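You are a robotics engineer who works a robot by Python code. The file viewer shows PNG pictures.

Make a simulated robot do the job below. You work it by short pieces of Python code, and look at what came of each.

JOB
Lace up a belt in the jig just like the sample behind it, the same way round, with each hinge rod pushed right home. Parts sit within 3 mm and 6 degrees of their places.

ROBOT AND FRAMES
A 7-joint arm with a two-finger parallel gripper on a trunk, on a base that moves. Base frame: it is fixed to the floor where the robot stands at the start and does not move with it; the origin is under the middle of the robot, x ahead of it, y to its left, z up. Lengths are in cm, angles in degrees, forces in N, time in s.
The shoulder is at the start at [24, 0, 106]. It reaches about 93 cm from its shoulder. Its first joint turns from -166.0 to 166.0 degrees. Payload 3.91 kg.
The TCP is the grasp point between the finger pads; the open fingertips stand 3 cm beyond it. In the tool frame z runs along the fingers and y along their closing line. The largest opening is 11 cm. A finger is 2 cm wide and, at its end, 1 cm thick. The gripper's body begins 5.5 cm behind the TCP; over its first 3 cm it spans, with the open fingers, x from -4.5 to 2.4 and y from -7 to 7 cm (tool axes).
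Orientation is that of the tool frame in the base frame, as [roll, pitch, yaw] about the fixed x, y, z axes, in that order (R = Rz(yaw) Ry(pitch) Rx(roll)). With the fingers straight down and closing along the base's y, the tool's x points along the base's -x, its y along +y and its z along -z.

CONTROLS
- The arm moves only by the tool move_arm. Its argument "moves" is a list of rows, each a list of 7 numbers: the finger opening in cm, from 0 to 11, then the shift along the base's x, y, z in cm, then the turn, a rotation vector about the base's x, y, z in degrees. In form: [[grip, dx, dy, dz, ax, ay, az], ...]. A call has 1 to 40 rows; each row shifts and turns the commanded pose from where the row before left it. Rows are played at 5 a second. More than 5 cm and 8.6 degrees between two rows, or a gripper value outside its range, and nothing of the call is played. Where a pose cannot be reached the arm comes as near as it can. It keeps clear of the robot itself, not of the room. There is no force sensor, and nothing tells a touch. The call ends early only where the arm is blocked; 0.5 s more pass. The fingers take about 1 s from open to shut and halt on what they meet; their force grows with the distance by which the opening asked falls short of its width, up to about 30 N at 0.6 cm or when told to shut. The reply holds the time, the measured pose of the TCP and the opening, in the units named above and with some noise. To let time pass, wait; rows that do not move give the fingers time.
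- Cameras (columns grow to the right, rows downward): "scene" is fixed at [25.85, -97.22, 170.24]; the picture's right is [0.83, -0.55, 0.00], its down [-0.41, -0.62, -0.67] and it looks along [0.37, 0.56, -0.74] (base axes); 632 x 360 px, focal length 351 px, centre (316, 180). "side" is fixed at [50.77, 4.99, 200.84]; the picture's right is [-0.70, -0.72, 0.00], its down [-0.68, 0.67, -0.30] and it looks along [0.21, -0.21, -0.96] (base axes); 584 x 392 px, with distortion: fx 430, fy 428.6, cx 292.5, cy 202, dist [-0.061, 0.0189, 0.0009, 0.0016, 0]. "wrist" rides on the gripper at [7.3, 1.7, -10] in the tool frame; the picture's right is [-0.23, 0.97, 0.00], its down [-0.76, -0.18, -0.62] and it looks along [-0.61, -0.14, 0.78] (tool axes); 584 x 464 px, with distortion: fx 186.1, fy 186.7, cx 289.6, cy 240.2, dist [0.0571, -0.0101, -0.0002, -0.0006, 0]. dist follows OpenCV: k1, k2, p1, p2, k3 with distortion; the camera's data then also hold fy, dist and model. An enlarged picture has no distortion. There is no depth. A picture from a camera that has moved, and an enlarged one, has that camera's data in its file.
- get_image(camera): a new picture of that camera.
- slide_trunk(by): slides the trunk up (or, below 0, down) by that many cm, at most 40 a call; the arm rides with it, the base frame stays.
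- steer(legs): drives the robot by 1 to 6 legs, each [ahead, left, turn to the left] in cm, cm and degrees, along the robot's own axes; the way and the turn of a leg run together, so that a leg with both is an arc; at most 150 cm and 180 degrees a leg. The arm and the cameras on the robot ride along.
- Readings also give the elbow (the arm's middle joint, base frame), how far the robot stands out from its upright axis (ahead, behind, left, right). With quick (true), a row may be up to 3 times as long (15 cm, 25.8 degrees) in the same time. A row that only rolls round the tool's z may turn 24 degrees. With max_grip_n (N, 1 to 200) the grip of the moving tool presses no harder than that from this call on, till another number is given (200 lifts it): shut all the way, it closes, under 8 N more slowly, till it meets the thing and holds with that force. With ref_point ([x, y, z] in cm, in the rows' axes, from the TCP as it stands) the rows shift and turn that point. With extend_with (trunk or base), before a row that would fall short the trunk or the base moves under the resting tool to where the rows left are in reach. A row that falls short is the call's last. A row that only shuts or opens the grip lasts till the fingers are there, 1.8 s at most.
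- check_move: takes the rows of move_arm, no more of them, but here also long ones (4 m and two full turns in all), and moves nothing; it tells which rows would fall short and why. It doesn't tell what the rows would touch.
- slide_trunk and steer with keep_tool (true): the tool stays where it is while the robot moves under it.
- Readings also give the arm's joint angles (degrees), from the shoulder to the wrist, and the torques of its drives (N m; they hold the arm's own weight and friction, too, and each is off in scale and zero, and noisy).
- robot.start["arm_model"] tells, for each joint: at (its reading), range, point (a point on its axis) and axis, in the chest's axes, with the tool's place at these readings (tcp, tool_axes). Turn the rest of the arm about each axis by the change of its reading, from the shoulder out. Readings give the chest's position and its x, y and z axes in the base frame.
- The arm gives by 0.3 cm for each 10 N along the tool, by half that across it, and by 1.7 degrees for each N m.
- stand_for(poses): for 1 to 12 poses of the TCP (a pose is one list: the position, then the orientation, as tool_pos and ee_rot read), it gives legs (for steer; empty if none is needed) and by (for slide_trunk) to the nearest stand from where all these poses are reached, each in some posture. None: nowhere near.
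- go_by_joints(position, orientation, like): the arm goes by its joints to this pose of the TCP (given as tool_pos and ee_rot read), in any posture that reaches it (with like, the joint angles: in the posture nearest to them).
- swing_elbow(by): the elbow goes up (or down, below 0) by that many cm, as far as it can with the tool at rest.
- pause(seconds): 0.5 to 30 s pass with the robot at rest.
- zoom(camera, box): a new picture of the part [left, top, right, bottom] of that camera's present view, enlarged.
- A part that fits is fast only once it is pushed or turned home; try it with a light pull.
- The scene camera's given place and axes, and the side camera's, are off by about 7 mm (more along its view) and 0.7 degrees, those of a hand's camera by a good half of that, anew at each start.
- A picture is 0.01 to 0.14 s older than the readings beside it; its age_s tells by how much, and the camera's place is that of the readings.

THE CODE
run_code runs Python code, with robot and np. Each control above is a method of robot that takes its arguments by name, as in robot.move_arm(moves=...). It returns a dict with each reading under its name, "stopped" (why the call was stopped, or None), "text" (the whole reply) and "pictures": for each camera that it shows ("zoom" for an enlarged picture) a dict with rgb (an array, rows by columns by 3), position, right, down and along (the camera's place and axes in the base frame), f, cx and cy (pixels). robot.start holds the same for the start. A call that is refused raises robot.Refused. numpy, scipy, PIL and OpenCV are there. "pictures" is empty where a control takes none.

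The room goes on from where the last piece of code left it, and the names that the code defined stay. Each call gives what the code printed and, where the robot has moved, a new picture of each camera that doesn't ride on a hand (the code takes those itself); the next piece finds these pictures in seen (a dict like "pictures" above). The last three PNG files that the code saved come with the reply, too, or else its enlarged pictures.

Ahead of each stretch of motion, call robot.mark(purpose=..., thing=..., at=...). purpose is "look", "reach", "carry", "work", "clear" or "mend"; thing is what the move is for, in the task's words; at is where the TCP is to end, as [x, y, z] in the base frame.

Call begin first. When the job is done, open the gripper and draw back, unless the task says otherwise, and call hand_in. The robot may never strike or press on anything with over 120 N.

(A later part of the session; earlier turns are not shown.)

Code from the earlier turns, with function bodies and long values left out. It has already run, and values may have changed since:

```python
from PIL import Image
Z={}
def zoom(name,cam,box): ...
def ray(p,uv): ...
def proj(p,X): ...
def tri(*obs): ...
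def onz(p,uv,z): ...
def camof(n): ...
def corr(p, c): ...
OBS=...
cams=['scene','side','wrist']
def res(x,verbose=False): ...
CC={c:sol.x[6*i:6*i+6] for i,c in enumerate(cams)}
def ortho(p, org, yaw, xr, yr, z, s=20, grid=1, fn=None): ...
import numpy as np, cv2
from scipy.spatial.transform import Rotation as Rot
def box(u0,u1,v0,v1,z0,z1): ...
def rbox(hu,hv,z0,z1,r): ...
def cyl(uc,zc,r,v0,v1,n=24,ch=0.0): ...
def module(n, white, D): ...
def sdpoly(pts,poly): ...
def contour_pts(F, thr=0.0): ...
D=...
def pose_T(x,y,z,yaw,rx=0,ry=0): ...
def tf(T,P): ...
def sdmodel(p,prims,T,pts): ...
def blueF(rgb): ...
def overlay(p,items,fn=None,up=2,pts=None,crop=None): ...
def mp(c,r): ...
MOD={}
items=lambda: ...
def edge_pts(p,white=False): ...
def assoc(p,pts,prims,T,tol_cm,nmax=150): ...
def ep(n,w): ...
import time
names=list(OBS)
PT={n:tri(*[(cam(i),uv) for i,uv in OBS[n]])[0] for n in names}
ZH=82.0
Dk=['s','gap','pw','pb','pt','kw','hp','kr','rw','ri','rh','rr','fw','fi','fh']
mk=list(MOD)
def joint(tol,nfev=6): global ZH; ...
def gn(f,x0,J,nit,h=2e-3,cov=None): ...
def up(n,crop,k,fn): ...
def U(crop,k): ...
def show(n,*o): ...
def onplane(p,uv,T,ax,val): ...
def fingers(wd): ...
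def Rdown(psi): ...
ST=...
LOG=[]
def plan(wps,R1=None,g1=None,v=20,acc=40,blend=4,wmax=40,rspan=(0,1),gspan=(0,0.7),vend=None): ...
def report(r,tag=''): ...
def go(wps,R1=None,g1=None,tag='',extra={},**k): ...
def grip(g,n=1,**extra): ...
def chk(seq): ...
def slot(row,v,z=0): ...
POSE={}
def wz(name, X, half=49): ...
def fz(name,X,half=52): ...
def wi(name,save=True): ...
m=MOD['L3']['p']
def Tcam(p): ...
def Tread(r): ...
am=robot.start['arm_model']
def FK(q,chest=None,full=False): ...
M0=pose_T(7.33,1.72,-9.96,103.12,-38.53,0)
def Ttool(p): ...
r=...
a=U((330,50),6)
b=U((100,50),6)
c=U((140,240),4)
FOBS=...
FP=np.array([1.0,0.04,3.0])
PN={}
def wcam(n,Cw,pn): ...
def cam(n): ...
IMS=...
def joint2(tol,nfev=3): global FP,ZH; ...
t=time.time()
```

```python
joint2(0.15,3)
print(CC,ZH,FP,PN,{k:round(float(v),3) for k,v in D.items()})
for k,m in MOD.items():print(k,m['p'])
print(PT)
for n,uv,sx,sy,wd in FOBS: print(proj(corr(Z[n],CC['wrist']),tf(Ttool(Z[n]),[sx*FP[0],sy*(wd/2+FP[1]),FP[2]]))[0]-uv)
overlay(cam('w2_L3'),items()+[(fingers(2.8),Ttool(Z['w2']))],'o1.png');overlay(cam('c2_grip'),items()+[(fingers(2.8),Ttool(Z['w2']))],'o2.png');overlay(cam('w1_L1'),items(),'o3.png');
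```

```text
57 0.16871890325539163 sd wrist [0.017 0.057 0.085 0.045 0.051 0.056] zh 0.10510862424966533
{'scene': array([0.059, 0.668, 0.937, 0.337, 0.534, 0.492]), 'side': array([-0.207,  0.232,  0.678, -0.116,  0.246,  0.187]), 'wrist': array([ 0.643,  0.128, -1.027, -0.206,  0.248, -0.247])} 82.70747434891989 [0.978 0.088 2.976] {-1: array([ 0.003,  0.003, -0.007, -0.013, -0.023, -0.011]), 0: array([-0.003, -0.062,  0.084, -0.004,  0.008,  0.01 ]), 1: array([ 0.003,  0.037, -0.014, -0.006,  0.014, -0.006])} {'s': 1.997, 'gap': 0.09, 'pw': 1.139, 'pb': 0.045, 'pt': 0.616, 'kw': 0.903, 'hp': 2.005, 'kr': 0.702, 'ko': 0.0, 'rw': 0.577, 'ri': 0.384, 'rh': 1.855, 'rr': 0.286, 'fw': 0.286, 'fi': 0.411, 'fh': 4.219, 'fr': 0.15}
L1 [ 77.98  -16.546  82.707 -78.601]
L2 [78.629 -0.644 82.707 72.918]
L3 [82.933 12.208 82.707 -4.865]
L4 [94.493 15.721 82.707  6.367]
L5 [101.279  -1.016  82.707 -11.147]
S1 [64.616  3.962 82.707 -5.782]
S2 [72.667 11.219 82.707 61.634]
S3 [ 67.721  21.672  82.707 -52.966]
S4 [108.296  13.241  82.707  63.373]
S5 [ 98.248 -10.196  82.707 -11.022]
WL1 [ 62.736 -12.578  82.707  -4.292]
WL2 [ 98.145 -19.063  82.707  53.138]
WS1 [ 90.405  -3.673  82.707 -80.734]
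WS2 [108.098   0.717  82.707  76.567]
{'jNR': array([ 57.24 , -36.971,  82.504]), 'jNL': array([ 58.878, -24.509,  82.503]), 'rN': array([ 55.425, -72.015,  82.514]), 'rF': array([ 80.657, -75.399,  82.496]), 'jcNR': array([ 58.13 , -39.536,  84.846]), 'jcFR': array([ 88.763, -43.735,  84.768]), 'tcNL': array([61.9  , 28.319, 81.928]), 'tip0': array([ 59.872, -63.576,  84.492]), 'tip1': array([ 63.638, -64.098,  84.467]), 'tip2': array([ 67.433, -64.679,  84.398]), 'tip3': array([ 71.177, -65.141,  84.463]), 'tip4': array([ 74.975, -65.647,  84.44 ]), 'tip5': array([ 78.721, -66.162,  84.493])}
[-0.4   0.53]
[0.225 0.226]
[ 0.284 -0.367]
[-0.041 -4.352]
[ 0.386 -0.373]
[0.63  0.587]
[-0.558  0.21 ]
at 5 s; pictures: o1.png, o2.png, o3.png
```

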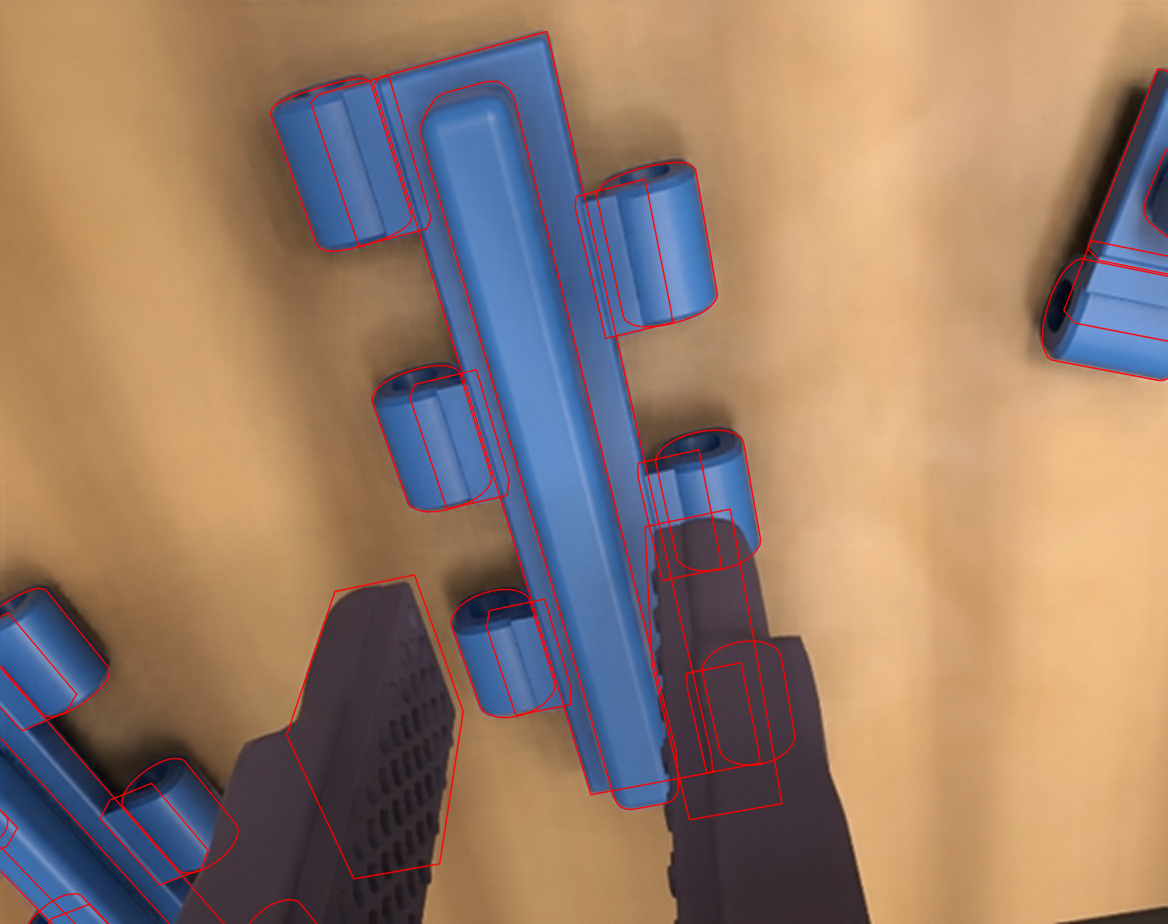

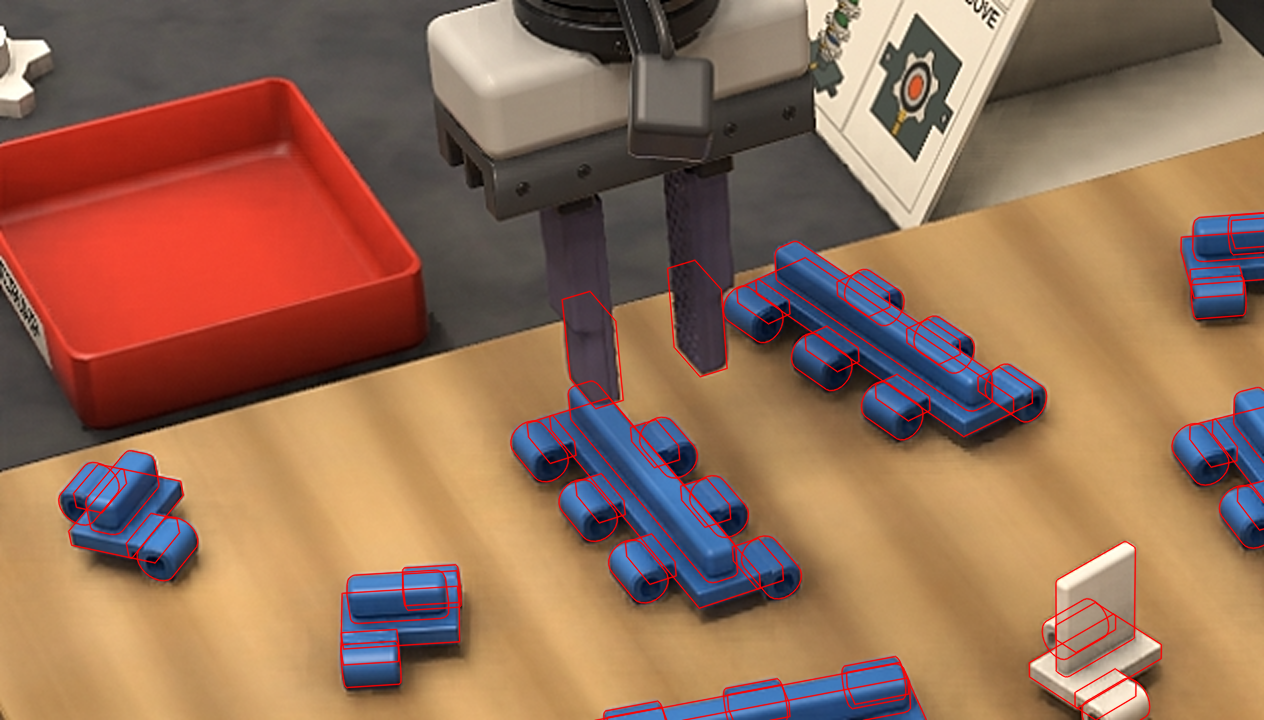

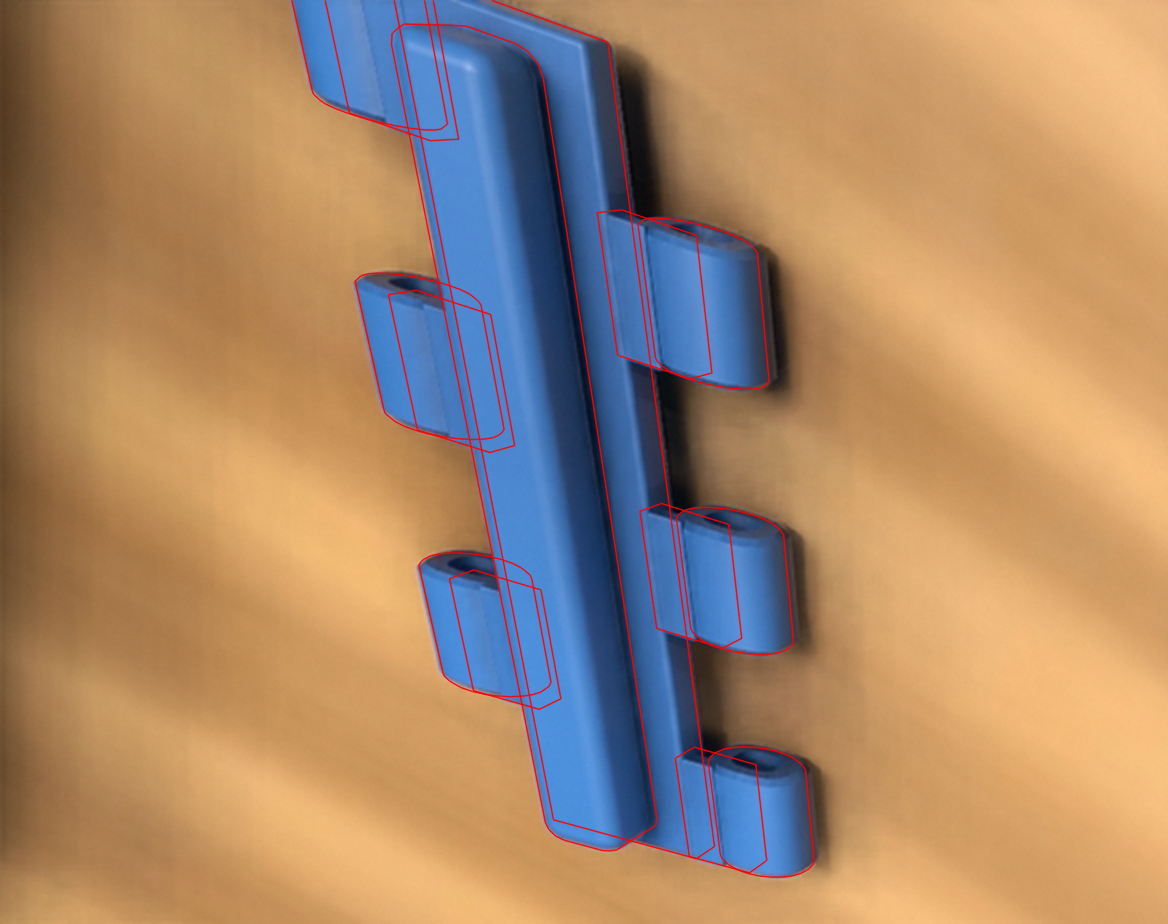

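```python
def sync(name='wl',save=False):
    wi(name,save);T=Ttool(Z[name])
    print('  actual',T[:3,3],'off',T[:3,3]-ST['p'],'rot',np.degrees((Rot.from_matrix(T[:3,:3])*ST['R'].inv()).as_rotvec()).round(2))
    ST['p']=T[:3,3].copy();ST['R']=Rot.from_matrix(T[:3,:3]);return T
sync('w2c')
m=MOD['L3']['p']
go([(m[0],m[1],89),(m[0],m[1],ZH+3.85)],Rdown(m[3]+270),v=8,acc=20,blend=1.5,rspan=(0,0.5))
grip(0)
Tg=sync('w3',True)
wz('w3_L3',m[:3],85);fz('c3',m[:3],52)
overlay(cam('w3_L3'),items()+[(fingers(1.1),Tg)],'o1.png');overlay(cam('c3'),items(),'o2.png');
```

```text
actual [82.926 11.712 91.365] off [ 0.004 -0.166 -0.135] rot [-0.22 -0.06 -0.28]
 t=6.9 pos [82.94 12.15 86.6 ] err [ 0.007 -0.058  0.043] roterr [ 0.24  0.48 -0.03] grip 2.8 J [-50.5, 95.3, 95.1, 78.3, 83.7, 86.6, 67.4] tq [-0.48, 20.81, -9.01, -0.94, 0.01, -0.1, -0.05]  
grip t=7.7 pos [82.93 12.16 86.61] err [-0.003 -0.048  0.053] roterr [ 0.23  0.38 -0.03] grip 1.11 J [-50.5, 95.3, 95.1, 78.3, 83.7, 86.6, 67.5] tq [-0.15, 20.6, -9.06, -1.11, -0.04, -0.08, -0.05]  
  actual [82.97  12.206 86.477] off [ 0.037 -0.003 -0.08 ] rot [0.27 0.43 0.01]
code13:66: RuntimeWarning: invalid value encountered in cast
  cv2.polylines(im,[np.round(h*16).astype(np.int32)],True,(255,0,0),1,cv2.LINE_AA,4)
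at 8 s; pictures: scene, side, w.png, o1.png, o2.png
```

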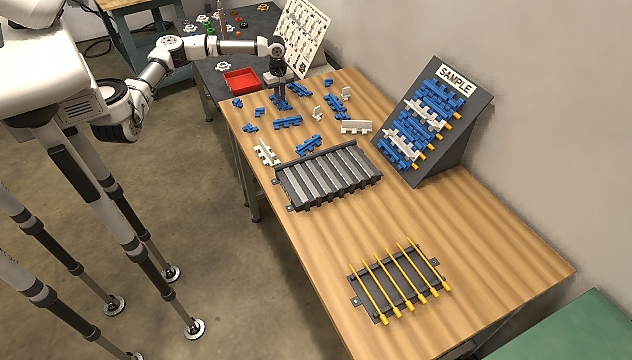

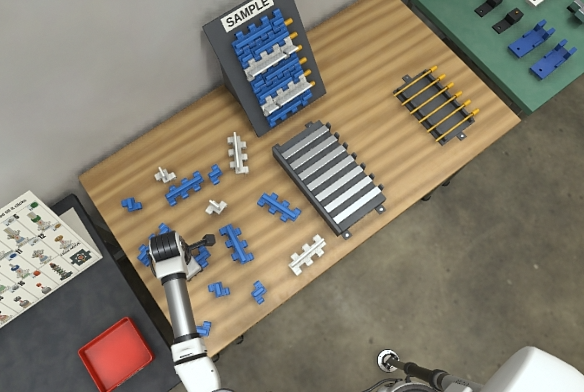

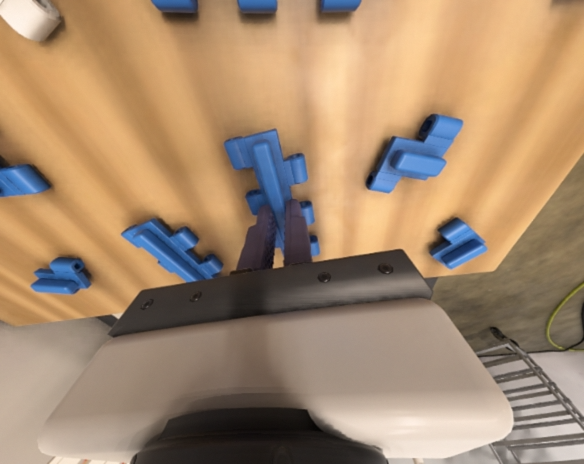

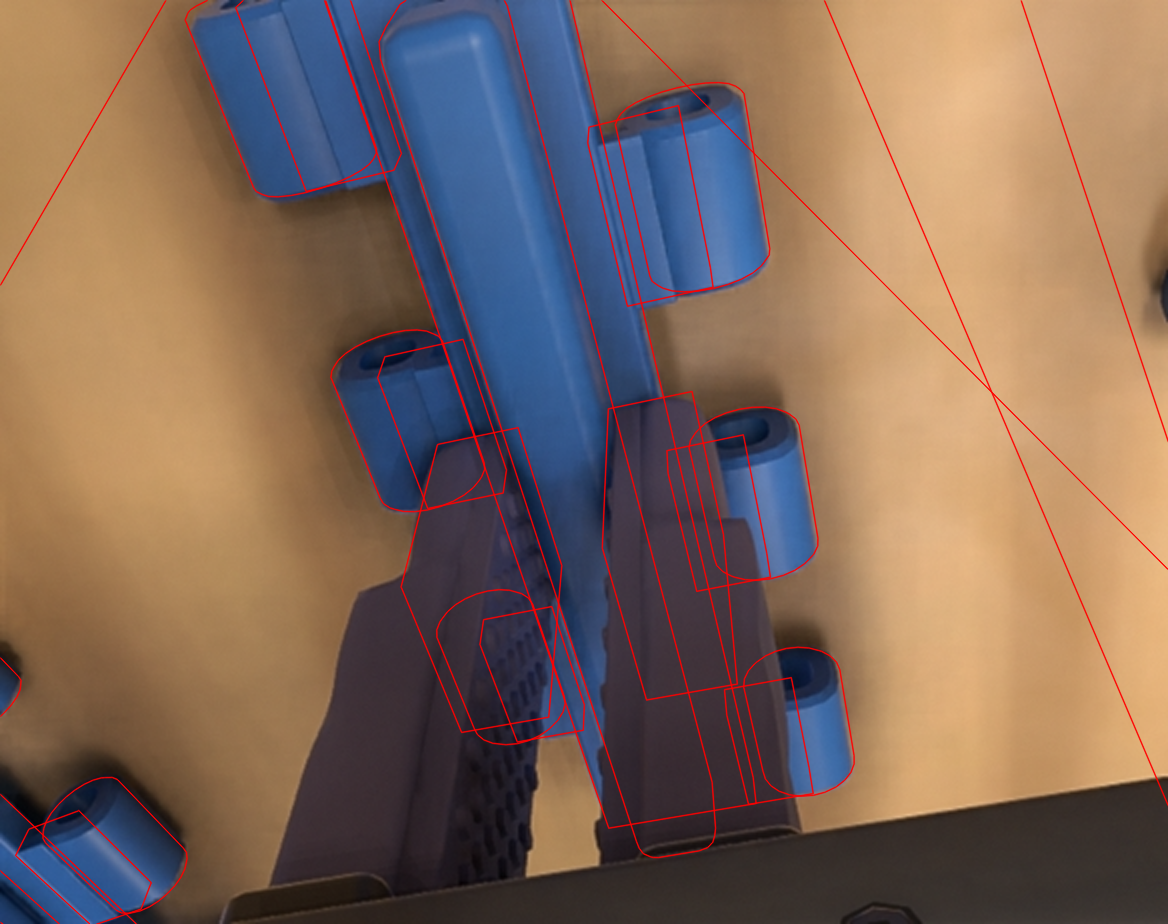

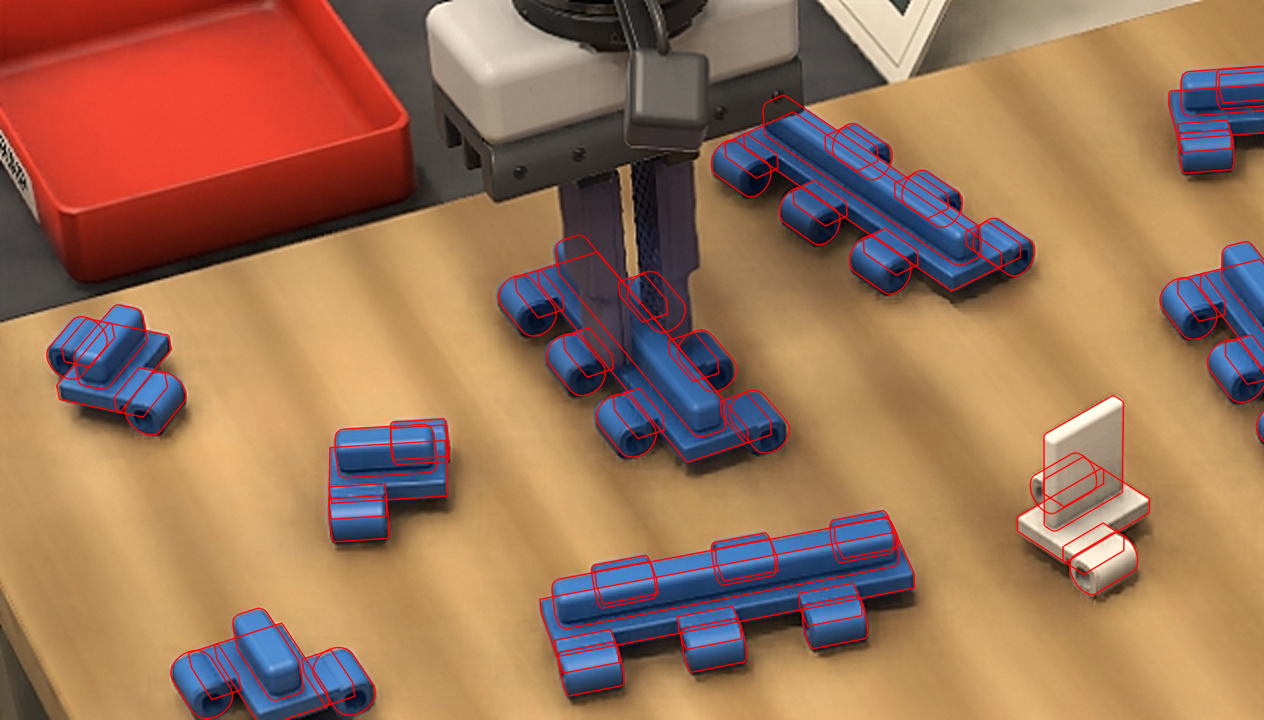

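```python
ST['R']=Rot.from_rotvec(np.radians([0.22,0.06,0.28]))*Rdown(MOD['L3']['p'][3]+270)
from scipy.spatial import ConvexHull
from scipy.ndimage import map_coordinates, gaussian_filter1d
JD=dict(W=8.07,hl=15.5,hb=0.72,H=3.6,st=1.0,sb=1.25,sc=0.26,pw=0.69,pt=1.0,ph=1.17,pc=0.42,pcw=0.5,ft=1.35,P=4.0)
def prism(poly,ax,a0,a1):
    # poly in (other axis, z); extruded along ax (0=u,1=v)
    V=[]
    for a in(a0,a1):
        for s,z in poly:V.append([a,s,z] if ax==0 else [s,a,z])
    n=len(poly);E=[(i,(i+1)%n) for i in range(n)]+[(n+i,n+(i+1)%n) for i in range(n)]+[(i,n+i) for i in range(n)]
    return np.array(V,float),E
def jigprims(d):
    W=d['W'];P=[prism([(-W,-d['H']),(W+d['ft'],-d['H']),(W+d['ft'],-d['hb']),(-W,-d['hb'])],0,-d['hl'],d['hl'])]
    P.append(prism([(W,-d['hb']),(W+d['ft'],-d['hb']),(W+d['ft'],d['ph']),(W+d['pcw'],d['ph']),(W,d['pc'])],0,-d['hl'],d['hl']))
    for i in range(-3,4):
        u=i*d['P']
        P.append(prism([(u-d['sb'],-d['hb']),(u+d['sb'],-d['hb']),(u+d['sb'],-d['sc']),(u+d['st'],0),(u-d['st'],0),(u-d['sb'],-d['sc'])],1,-W,W))
        P.append(prism([(-W,-d['H']),(-W-d['pt'],-d['H']),(-W-d['pt'],d['ph']),(-W-d['pcw'],d['ph']),(-W,d['pc'])],0,u-d['pw'],u+d['pw']))
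    return P
def visible(o,X,eqs,eps=0.03):
    vis=np.ones(len(X),bool);d=o-X
    for eq in eqs:
        a=X@eq[:,:3].T+eq[:,3]+eps;b=d@eq[:,:3].T
        with np.errstate(divide='ignore',invalid='ignore'):t=-a/b
        lo=np.where(b<-1e-9,t,0).max(1).clip(0);hi=np.where(b>1e-9,t,1).min(1).clip(None,1)
        out=((np.abs(b)<=1e-9)&(a>0)).any(1)
        vis&=~((lo<hi)&~out)
    return vis
def edge_samples(prims,step=0.5):
    I=[];off=0
    for V,E in prims:
        for a,b in E:
            L=np.linalg.norm(V[a]-V[b])
            if L<0.42:continue
            n=max(2,int(L/(step if L>3 else 0.25)))
            for t in np.linspace(0.14/L,1-0.14/L,n):I.append((off+a,off+b,t))
        off+=len(V)
    I=np.array(I);return I[:,0].astype(int),I[:,1].astype(int),I[:,2]
def occmask(p,occ,dil=6):
    m=np.zeros(p['rgb'].shape[:2],np.uint8)
    for prims,T in occ:
        for P in prims:
            X=tf(T,P)
            if ((X-p['position'])@p['along']).min()<0.5:continue
            q=proj(p,X).clip(-1e4,1e4)
            cv2.fillConvexPoly(m,np.round(cv2.convexHull(q.astype(np.float32))).astype(np.int32),1)
    return cv2.dilate(m,np.ones((2*dil+1,2*dil+1),np.uint8))>0
def find_edges(p,prims,T,occ=(),rng=0.15,step=0.5,gmin=4,mask=None):
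    V=np.vstack([v for v,e in prims]);ia,ib,t=edge_samples(prims,step)
    X=V[ia]*(1-t[:,None])+V[ib]*t[:,None];o=tf(np.linalg.inv(T),p['position'])[0]
    Xw=tf(T,X);dep=(Xw-p['position'])@p['along']
    q=proj(p,Xw);H,W=p['rgb'].shape[:2]
    ok=(dep>2)&(q[:,0]>6)&(q[:,0]<W-7)&(q[:,1]>6)&(q[:,1]<H-7)
    ok[ok]=visible(o,X[ok],[np.unique(ConvexHull(v).equations.round(6),axis=0) for v,e in prims])
    M=occmask(p,occ)
    if mask is not None:M|=mask
    qi=np.round(q[ok]).astype(int);ok[ok]=~M[qi[:,1],qi[:,0]]
    ia,ib,t,X,q,dep=ia[ok],ib[ok],t[ok],X[ok],q[ok],dep[ok]
    e=V[ib]-V[ia];e/=np.linalg.norm(e,axis=1)[:,None]
    tg=proj(p,tf(T,X+0.05*e))-q;tl=np.linalg.norm(tg,axis=1);tg/=tl[:,None];nr=np.stack([-tg[:,1],tg[:,0]],1)
    img=p['rgb'].astype(np.float32);out=[]
    for i in range(len(q)):
        R=max(2.0,rng*p['f']/dep[i]);s=np.arange(-R-2,R+2.01,0.5)
        P=q[i]+s[:,None,None]*nr[i]+np.array([-2,0,2])[None,:,None]*tg[i]
        pr=np.stack([map_coordinates(img[...,c],[P[...,1],P[...,0]],order=1,mode='nearest').mean(1) for c in range(3)],1)
        g=np.sqrt((gaussian_filter1d(pr,1.5,axis=0,order=1,mode='nearest')**2).mean(1))*2
        pk=[j for j in range(4,len(s)-4) if g[j]>=g[j-1] and g[j]>g[j+1] and g[j]>gmin]
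        if not pk:continue
        j=max(pk,key=lambda j:np.sqrt(g[j])*np.exp(-0.5*(s[j]/R)**2*2))
        dj=0.5*(g[j-1]-g[j+1])/(g[j-1]-2*g[j]+g[j+1])
        out.append((ia[i],ib[i],t[i],*(q[i]+(s[j]+0.5*dj)*nr[i]),*nr[i]))
    return np.array(out).reshape(-1,7)
def edge_res(p,V,T,E):
    X=V[E[:,0].astype(int)]*(1-E[:,2:3])+V[E[:,1].astype(int)]*E[:,2:3]
    return ((proj(p,tf(T,X))-E[:,3:5])*E[:,5:7]).sum(1)
def draw_edges(p,prims,T,fn,E=None,up=2,items=()):
    im=overlay(p,[it for it in items if ((it[1][:3,3]-p['position'])@p['along'])>5],up=up)
    V=np.vstack([v for v,e in prims]);ia,ib,t=edge_samples(prims,0.15)
    X=V[ia]*(1-t[:,None])+V[ib]*t[:,None];o=tf(np.linalg.inv(T),p['position'])[0]
    ok=visible(o,X,[np.unique(ConvexHull(v).equations.round(6),axis=0) for v,e in prims])&((tf(T,X)-p['position'])@p['along']>2)
    for q in (proj(p,tf(T,X[ok]))+0.5)*up-0.5:
        if abs(q).max()<5000:cv2.circle(im,(int(round(q[0])),int(round(q[1]))),1,(255,0,0),-1)
    if E is not None:
        for q in (E[:,3:5]+0.5)*up-0.5:cv2.circle(im,(int(round(q[0])),int(round(q[1]))),1,(0,255,0),-1)
    Image.fromarray(im).save(fn)
def handocc(T,wd):
    return ([box(-1.1,1.1,wd/2,wd/2+1.1,0.3,3),box(-1.1,1.1,-wd/2-1.1,-wd/2,0.3,3),box(-1.1,1.1,wd/2,wd/2+1.6,-6,0.6),box(-1.1,1.1,-wd/2-1.6,-wd/2,-6,0.6),box(-4.5,2.4,-7,7,-8,-5.4)],T)
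jy=np.degrees(np.arctan2(*(PT['jcFR']-PT['jcNR'])[[1,0]]))
JP=np.r_[tf(pose_T(*PT['jcNR'],jy),[15.5,8.07,0.72])[0],jy];print(JP)
Jk=list(JD)
JI=['c_jig_a','c_jig_b','s_jig_a','s1_jig1','w_jig','w_fl']
for rng in(0.2,0.12,0.08):
    ob=[]
    for n in JI:
        occ=[handocc(Ttool(Z[n]),11)] if n[0]=='w' else []
        E=find_edges(cam(n),jigprims(JD),pose_T(*JP),occ,rng,step=0.8);ob.append((cam(n),E))
    x0=np.r_[JP,[JD[k] for k in Jk],np.zeros(6)]
    def f(x):
        d=dict(zip(Jk,x[4:4+len(Jk)]));V=np.vstack([v for v,e in jigprims(d)]);r=[]
        for n,(p,E) in zip(JI,ob):
            j=cams.index(camof(n));q=dict(p)
            if j<2:q['cx']=p['cx']+x[-6+2*j]*10;q['cy']=p['cy']+x[-5+2*j]*10
            r.append(edge_res(q,V,pose_T(*x[:4]),E)/0.7)
        return np.r_[np.concatenate(r),(x[4:-6]-x0[4:-6])/0.1,x[-6:]/0.02]
    x=gn(f,x0,None,8);JP=x[:4];JD.update(zip(Jk,x[4:-6]));print(JP,np.median(np.abs(f(x))),x[-6:]*10)
print({k:round(float(v),3) for k,v in JD.items()})
for i,j in enumerate((0,3,4)):draw_edges(ob[j][0],jigprims(JD),pose_T(*JP),'o%d.png'%(i+1),ob[j][1])
```

```text
[ 74.582 -33.645  85.566  -7.804]
[ 74.474 -33.692  85.628  -7.749] 0.49931430785594766 [ 0.471  0.755 -0.754 -0.244  0.     0.   ]
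[ 74.464 -33.69   85.649  -7.734] 0.3563806809475934 [ 0.484  1.082 -0.346  0.123  0.     0.   ]
[ 74.463 -33.688  85.647  -7.731] 0.3722848893096425 [ 0.479  1.12  -0.237  0.229  0.     0.   ]
{'W': 8.026, 'hl': 15.442, 'hb': 0.745, 'H': 3.579, 'st': 0.982, 'sb': 1.155, 'sc': 0.362, 'pw': 0.681, 'pt': 0.98, 'ph': 1.15, 'pc': 0.491, 'pcw': 0.481, 'ft': 1.34, 'P': 4.003}
at 8 s; pictures: o1.png, o2.png, o3.png
```

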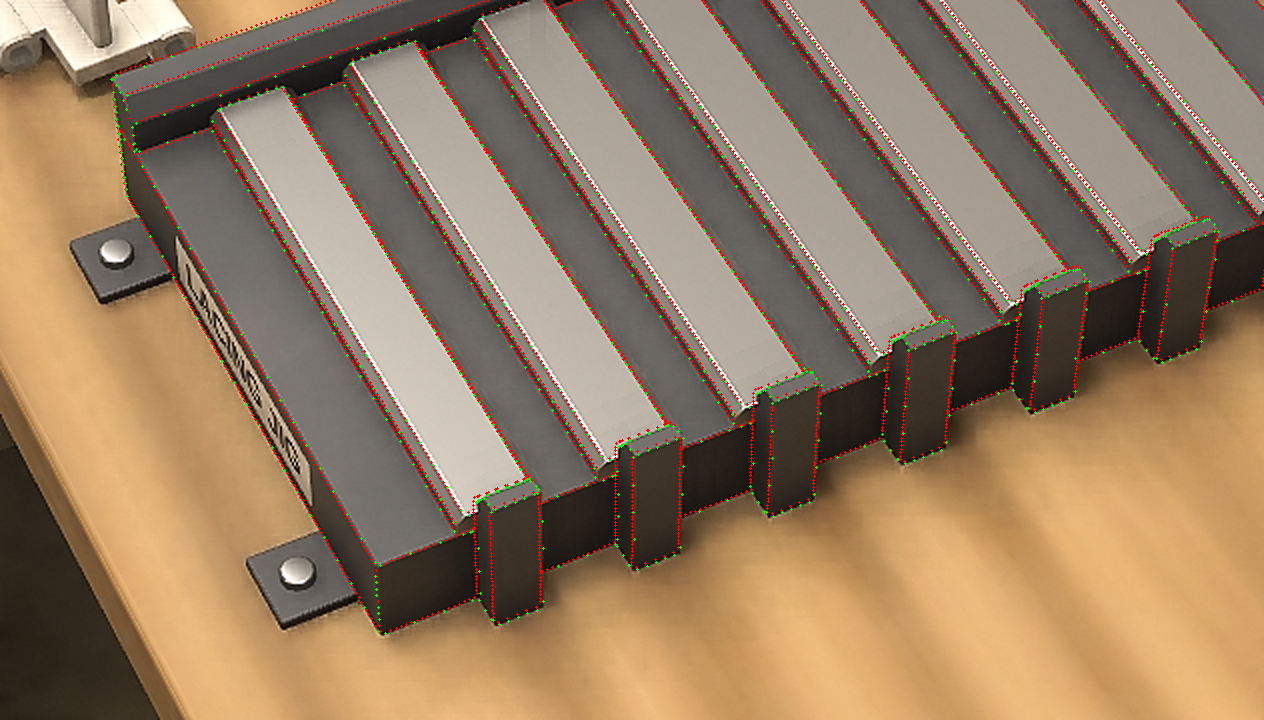

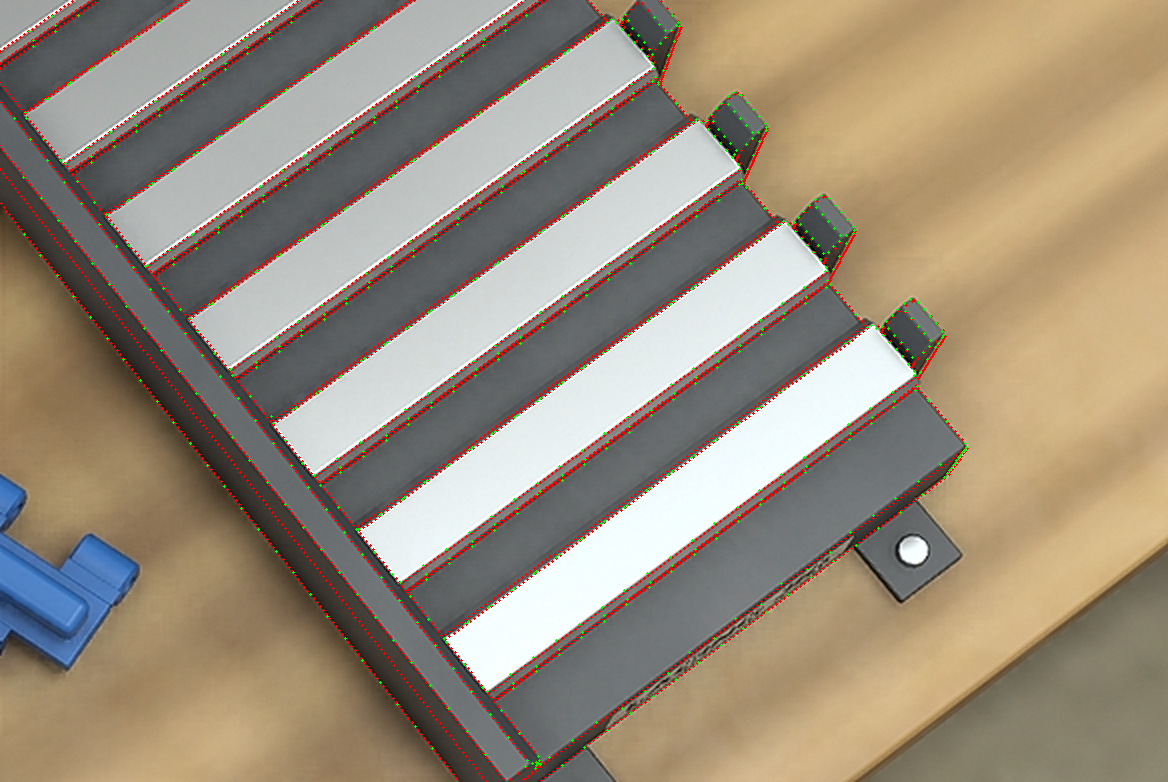

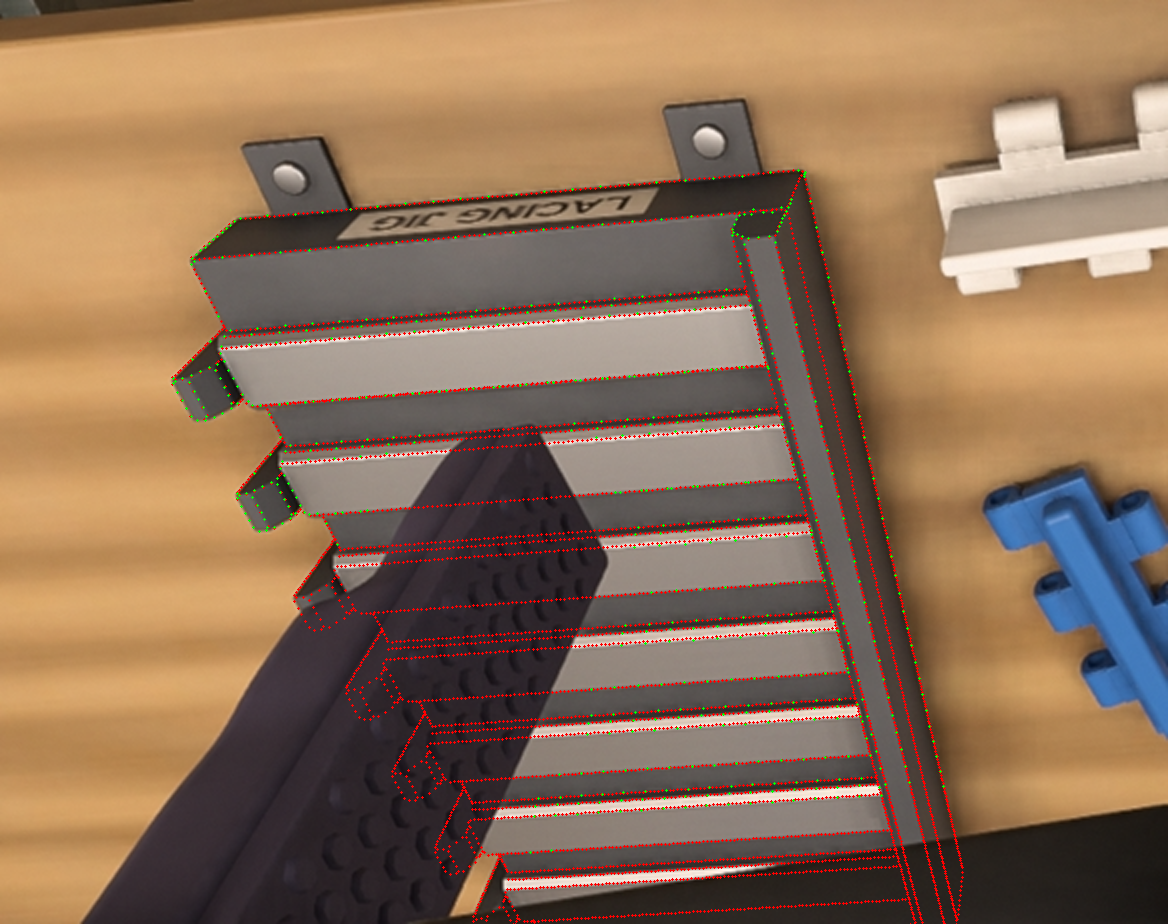

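```python
def sil_edges(p,prims,T,occ=(),rng=0.15,gmin=3,stepcm=0.2,white=False):
    dep=(T[:3,3]-p['position'])@p['along'];sc=p['f']/dep
    polys=[proj(p,tf(T,P)) for P in prims];Q=[];N=[]
    for i,poly in enumerate(polys):
        H=poly[cv2.convexHull(poly.astype(np.float32),returnPoints=False)[:,0]];H=np.vstack([H,H[:1]])
        s=np.r_[0,np.cumsum(np.linalg.norm(np.diff(H,axis=0),axis=1))];t=np.arange(0,s[-1],max(3,stepcm*sc))
        g=lambda t:np.stack([np.interp(t%s[-1],s,H[:,k]) for k in(0,1)],1)
        q=g(t);tg=g(t+1.5)-g(t-1.5);tg/=np.linalg.norm(tg,axis=1)[:,None];n=np.stack([tg[:,1],-tg[:,0]],1)
        if ((q-H.mean(0))*n).sum()<0:n=-n
        ok=np.ones(len(q),bool)
        for j,o in enumerate(polys):
            if j!=i:ok&=sdpoly(q+n*1.0,o)>1.5
        Q.append(q[ok]);N.append(n[ok])
    Q=np.vstack(Q);N=np.vstack(N);H,W=p['rgb'].shape[:2]
    ok=(Q[:,0]>5)&(Q[:,0]<W-6)&(Q[:,1]>5)&(Q[:,1]<H-6);Q,N=Q[ok],N[ok]
    M=occmask(p,occ);qi=np.round(Q).astype(int);ok=~M[qi[:,1],qi[:,0]];Q,N=Q[ok],N[ok]
    img=p['rgb'].astype(np.float32);out=[];R=max(2.5,rng*sc);s=np.arange(-R-2,R+2.01,0.5)
    for q,n in zip(Q,N):
        P=q+s[:,None,None]*n+np.array([-1,0,1])[None,:,None]*np.array([-n[1],n[0]])
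        pr=np.stack([map_coordinates(img[...,c],[P[...,1],P[...,0]],order=1,mode='nearest').mean(1) for c in range(3)],1)
        F=pr[:,2] if white else (pr[:,2]-pr[:,0])
        g=-gaussian_filter1d(F,1.5,order=1,mode='nearest')*2
        pk=[j for j in range(4,len(s)-4) if g[j]>=g[j-1] and g[j]>g[j+1] and g[j]>gmin]
        if not pk:continue
        j=max(pk,key=lambda j:g[j]*np.exp(-0.5*(s[j]/R)**2*2))
        if not white and F[max(0,j-8):j].max()<15:continue
        dj=0.5*(g[j-1]-g[j+1])/(g[j-1]-2*g[j]+g[j+1])
        out.append(q+(s[j]+0.5*dj)*n)
    return np.array(out).reshape(-1,2)
def dT(x):
    T=np.eye(4);T[:3,:3]=Rot.from_rotvec(np.radians(x[3:6])).as_matrix();T[:3,3]=x[:3];return T
def fitmod(ims,m,T0,sig=(0.3,0.3,0.05,0.5,0.5,2),occ=(),rngs=(0.2,0.08),fn=None):
    pr=module(m['n'],m['w'],D);x=np.zeros(6);sig=np.array(sig,float)
    for rng in rngs:
        ob=[(cam(n),sil_edges(cam(n),pr,T0@dT(x),occ,rng,white=m['w'])) for n in ims]
        ob=[o for o in ob if len(o[1])>3]
        f=lambda x:np.r_[np.concatenate([sdmodel(p,pr,T0@dT(x),q)/1.5 for p,q in ob]),x/sig]
        x=gn(f,x,None,6)
    r=f(x)[:-6]*1.5
    print('  fit',x,'n',len(r),'med px %.2f'%np.median(np.abs(r)))
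    if fn:overlay(ob[0][0],[(pr,T0@dT(x))],fn,pts=ob[0][1])
    return T0@dT(x)
Tm=fitmod(['w3_L3'],MOD['L3'],pose_T(*MOD['L3']['p']),occ=[handocc(Tg,1.1)],fn='o1.png')
TH=np.linalg.inv(Tg)@Tm
def showT(T):return np.r_[T[:3,3],Rot.from_matrix(T[:3,:3]).as_euler('xyz',degrees=True)]
THn=np.linalg.inv(pose_T(0,0,3.85,270,180,0))
print(showT(np.linalg.inv(THn)@TH))
robot.mark(purpose='carry',thing='long blue module for row 1',at=[62.8,-30.1,89.5])
def slotT(row,v,z=0):return pose_T(*JP)@pose_T((row-4)*4,v,z,0)
S=slotT(1,2);p0=ST['p']
tgt=S[:3,3]+[0,0,3.8+2.6]
go([p0+[0,0,8.5],tgt+[0,0,3.5],tgt],Rdown(JP[3]+270),blend=[5,2.5],rspan=(0.1,0.85))
Th=sync('w4',True)
```

```text
fit [ 0.033  0.078 -0.101 -0.093 -0.171 -0.1  ] n 112 med px 0.29
[ 0.027  0.062 -0.021 -0.329 -0.622 -0.106]
 t=11.5 pos [ 62.85 -30.15  92.14] err [ 0.009 -0.058  0.093] roterr [-0.07  0.21 -0.07] grip 1.11 J [-15.2, 105.3, 92.2, 104.6, 75.4, 84.1, 9.4] tq [-0.65, 17.03, -9.48, -2.0, 0.05, -0.14, -0.08]  
  actual [ 62.847 -30.02   92.107] off [0.006 0.071 0.061] rot [-0.07  0.31 -0.  ]
at 12 s; pictures: scene, side, o1.png, w.png
```

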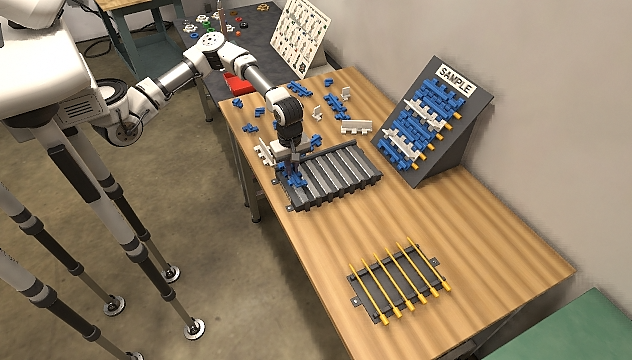

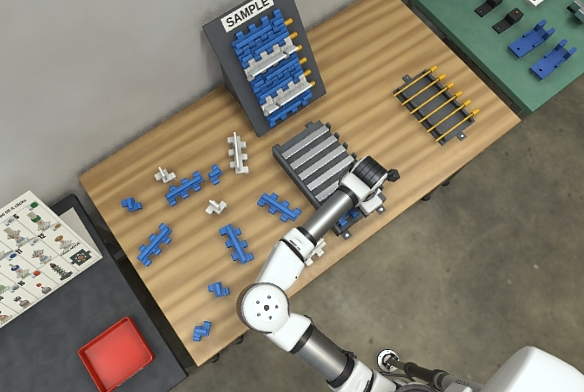

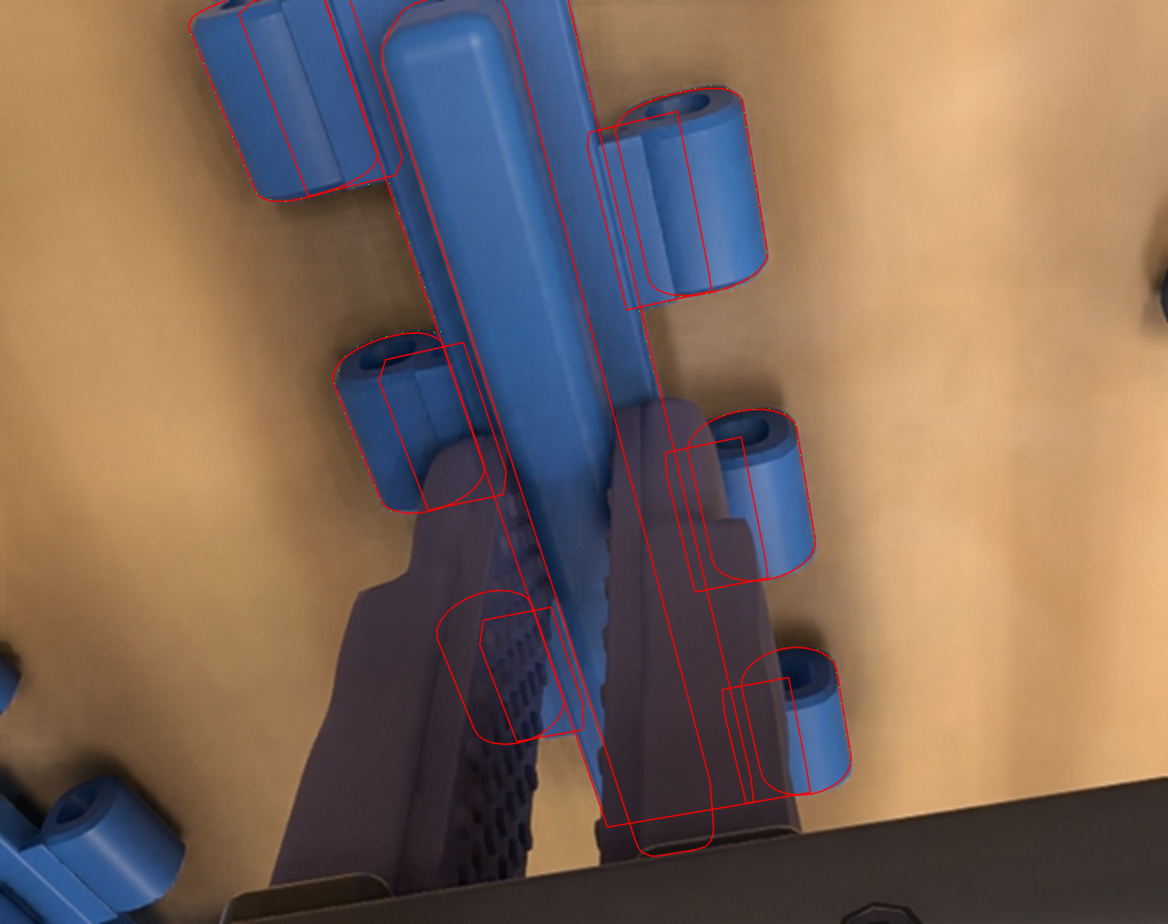

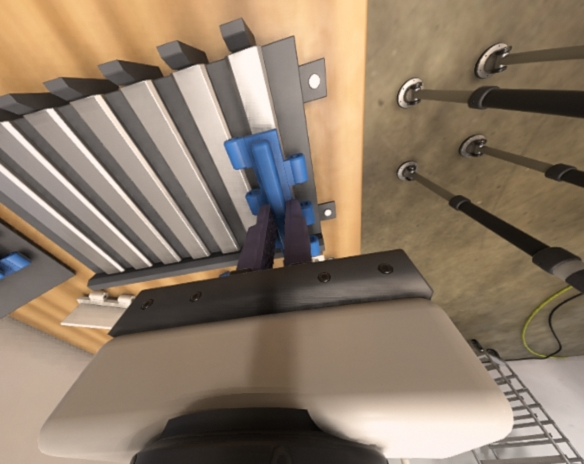

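```python
def wbox(name,b):
    Z[name]=robot.zoom(camera='wrist',box=list(b))['pictures']['zoom'];POSE[name]=len(LOG)-1;return name
def fitjig(ims,occ,J0=None,rngs=(0.2,0.1,0.06),sig=(0.3,0.3,0.2,0.1,0.1,0.5),fn=None,step=0.6):
    T0=pose_T(*(JP if J0 is None else J0));x=np.zeros(6);pr=jigprims(JD);V=np.vstack([v for v,e in pr])
    for rng in rngs:
        ob=[(cam(n),find_edges(cam(n),pr,T0@dT(x),occ,rng,step=step)) for n in ims]
        f=lambda x:np.r_[np.concatenate([edge_res(p,V,T0@dT(x),E)/1.0 for p,E in ob]),x/np.array(sig)]
        x=gn(f,x,None,8)
    r=f(x)[:-6];print('  jig',x,'n',len(r),'med px %.2f'%np.median(np.abs(r)))
    if fn:
        for i,g in enumerate(fn):draw_edges(ob[i][0],pr,T0@dT(x),g,ob[i][1])
    return T0@dT(x)
wbox('w4_m',(180,115,380,275));wbox('w4_a',(130,0,350,175));wbox('w4_b',(70,130,270,290));wbox('w4_c',(0,30,180,175))
Tm=fitmod(['w4_m'],MOD['L3'],Th@TH,sig=(0.1,0.2,0.1,1,1,1),occ=[handocc(Th,1.1)],fn='o1.png')
TH2=np.linalg.inv(Th)@Tm;print(showT(np.linalg.inv(THn)@TH2))
occ=[handocc(Th,1.1),(module(3,0,D),Tm)]
Tj=fitjig(['w4_a','w4_b','w4_c','w4_m'],occ,fn=['o2.png','o3.png'])
print(showT(Tj),showT(np.linalg.inv(Tj)@Tm))
```

```text
fit [ 0.008  0.028 -0.084 -0.457  0.229  0.019] n 136 med px 0.51
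[ 0.035  0.089 -0.105 -0.786 -0.393 -0.089]
  jig [ 0.114  0.076 -0.036 -0.097 -0.166 -0.033] n 1347 med px 0.56
[ 74.586 -33.628  85.61   -0.097  -0.166  -7.764] [-12.097   2.066   2.58   -0.8     0.067  -0.056]
at 12 s; pictures: o1.png, o2.png, o3.png
```

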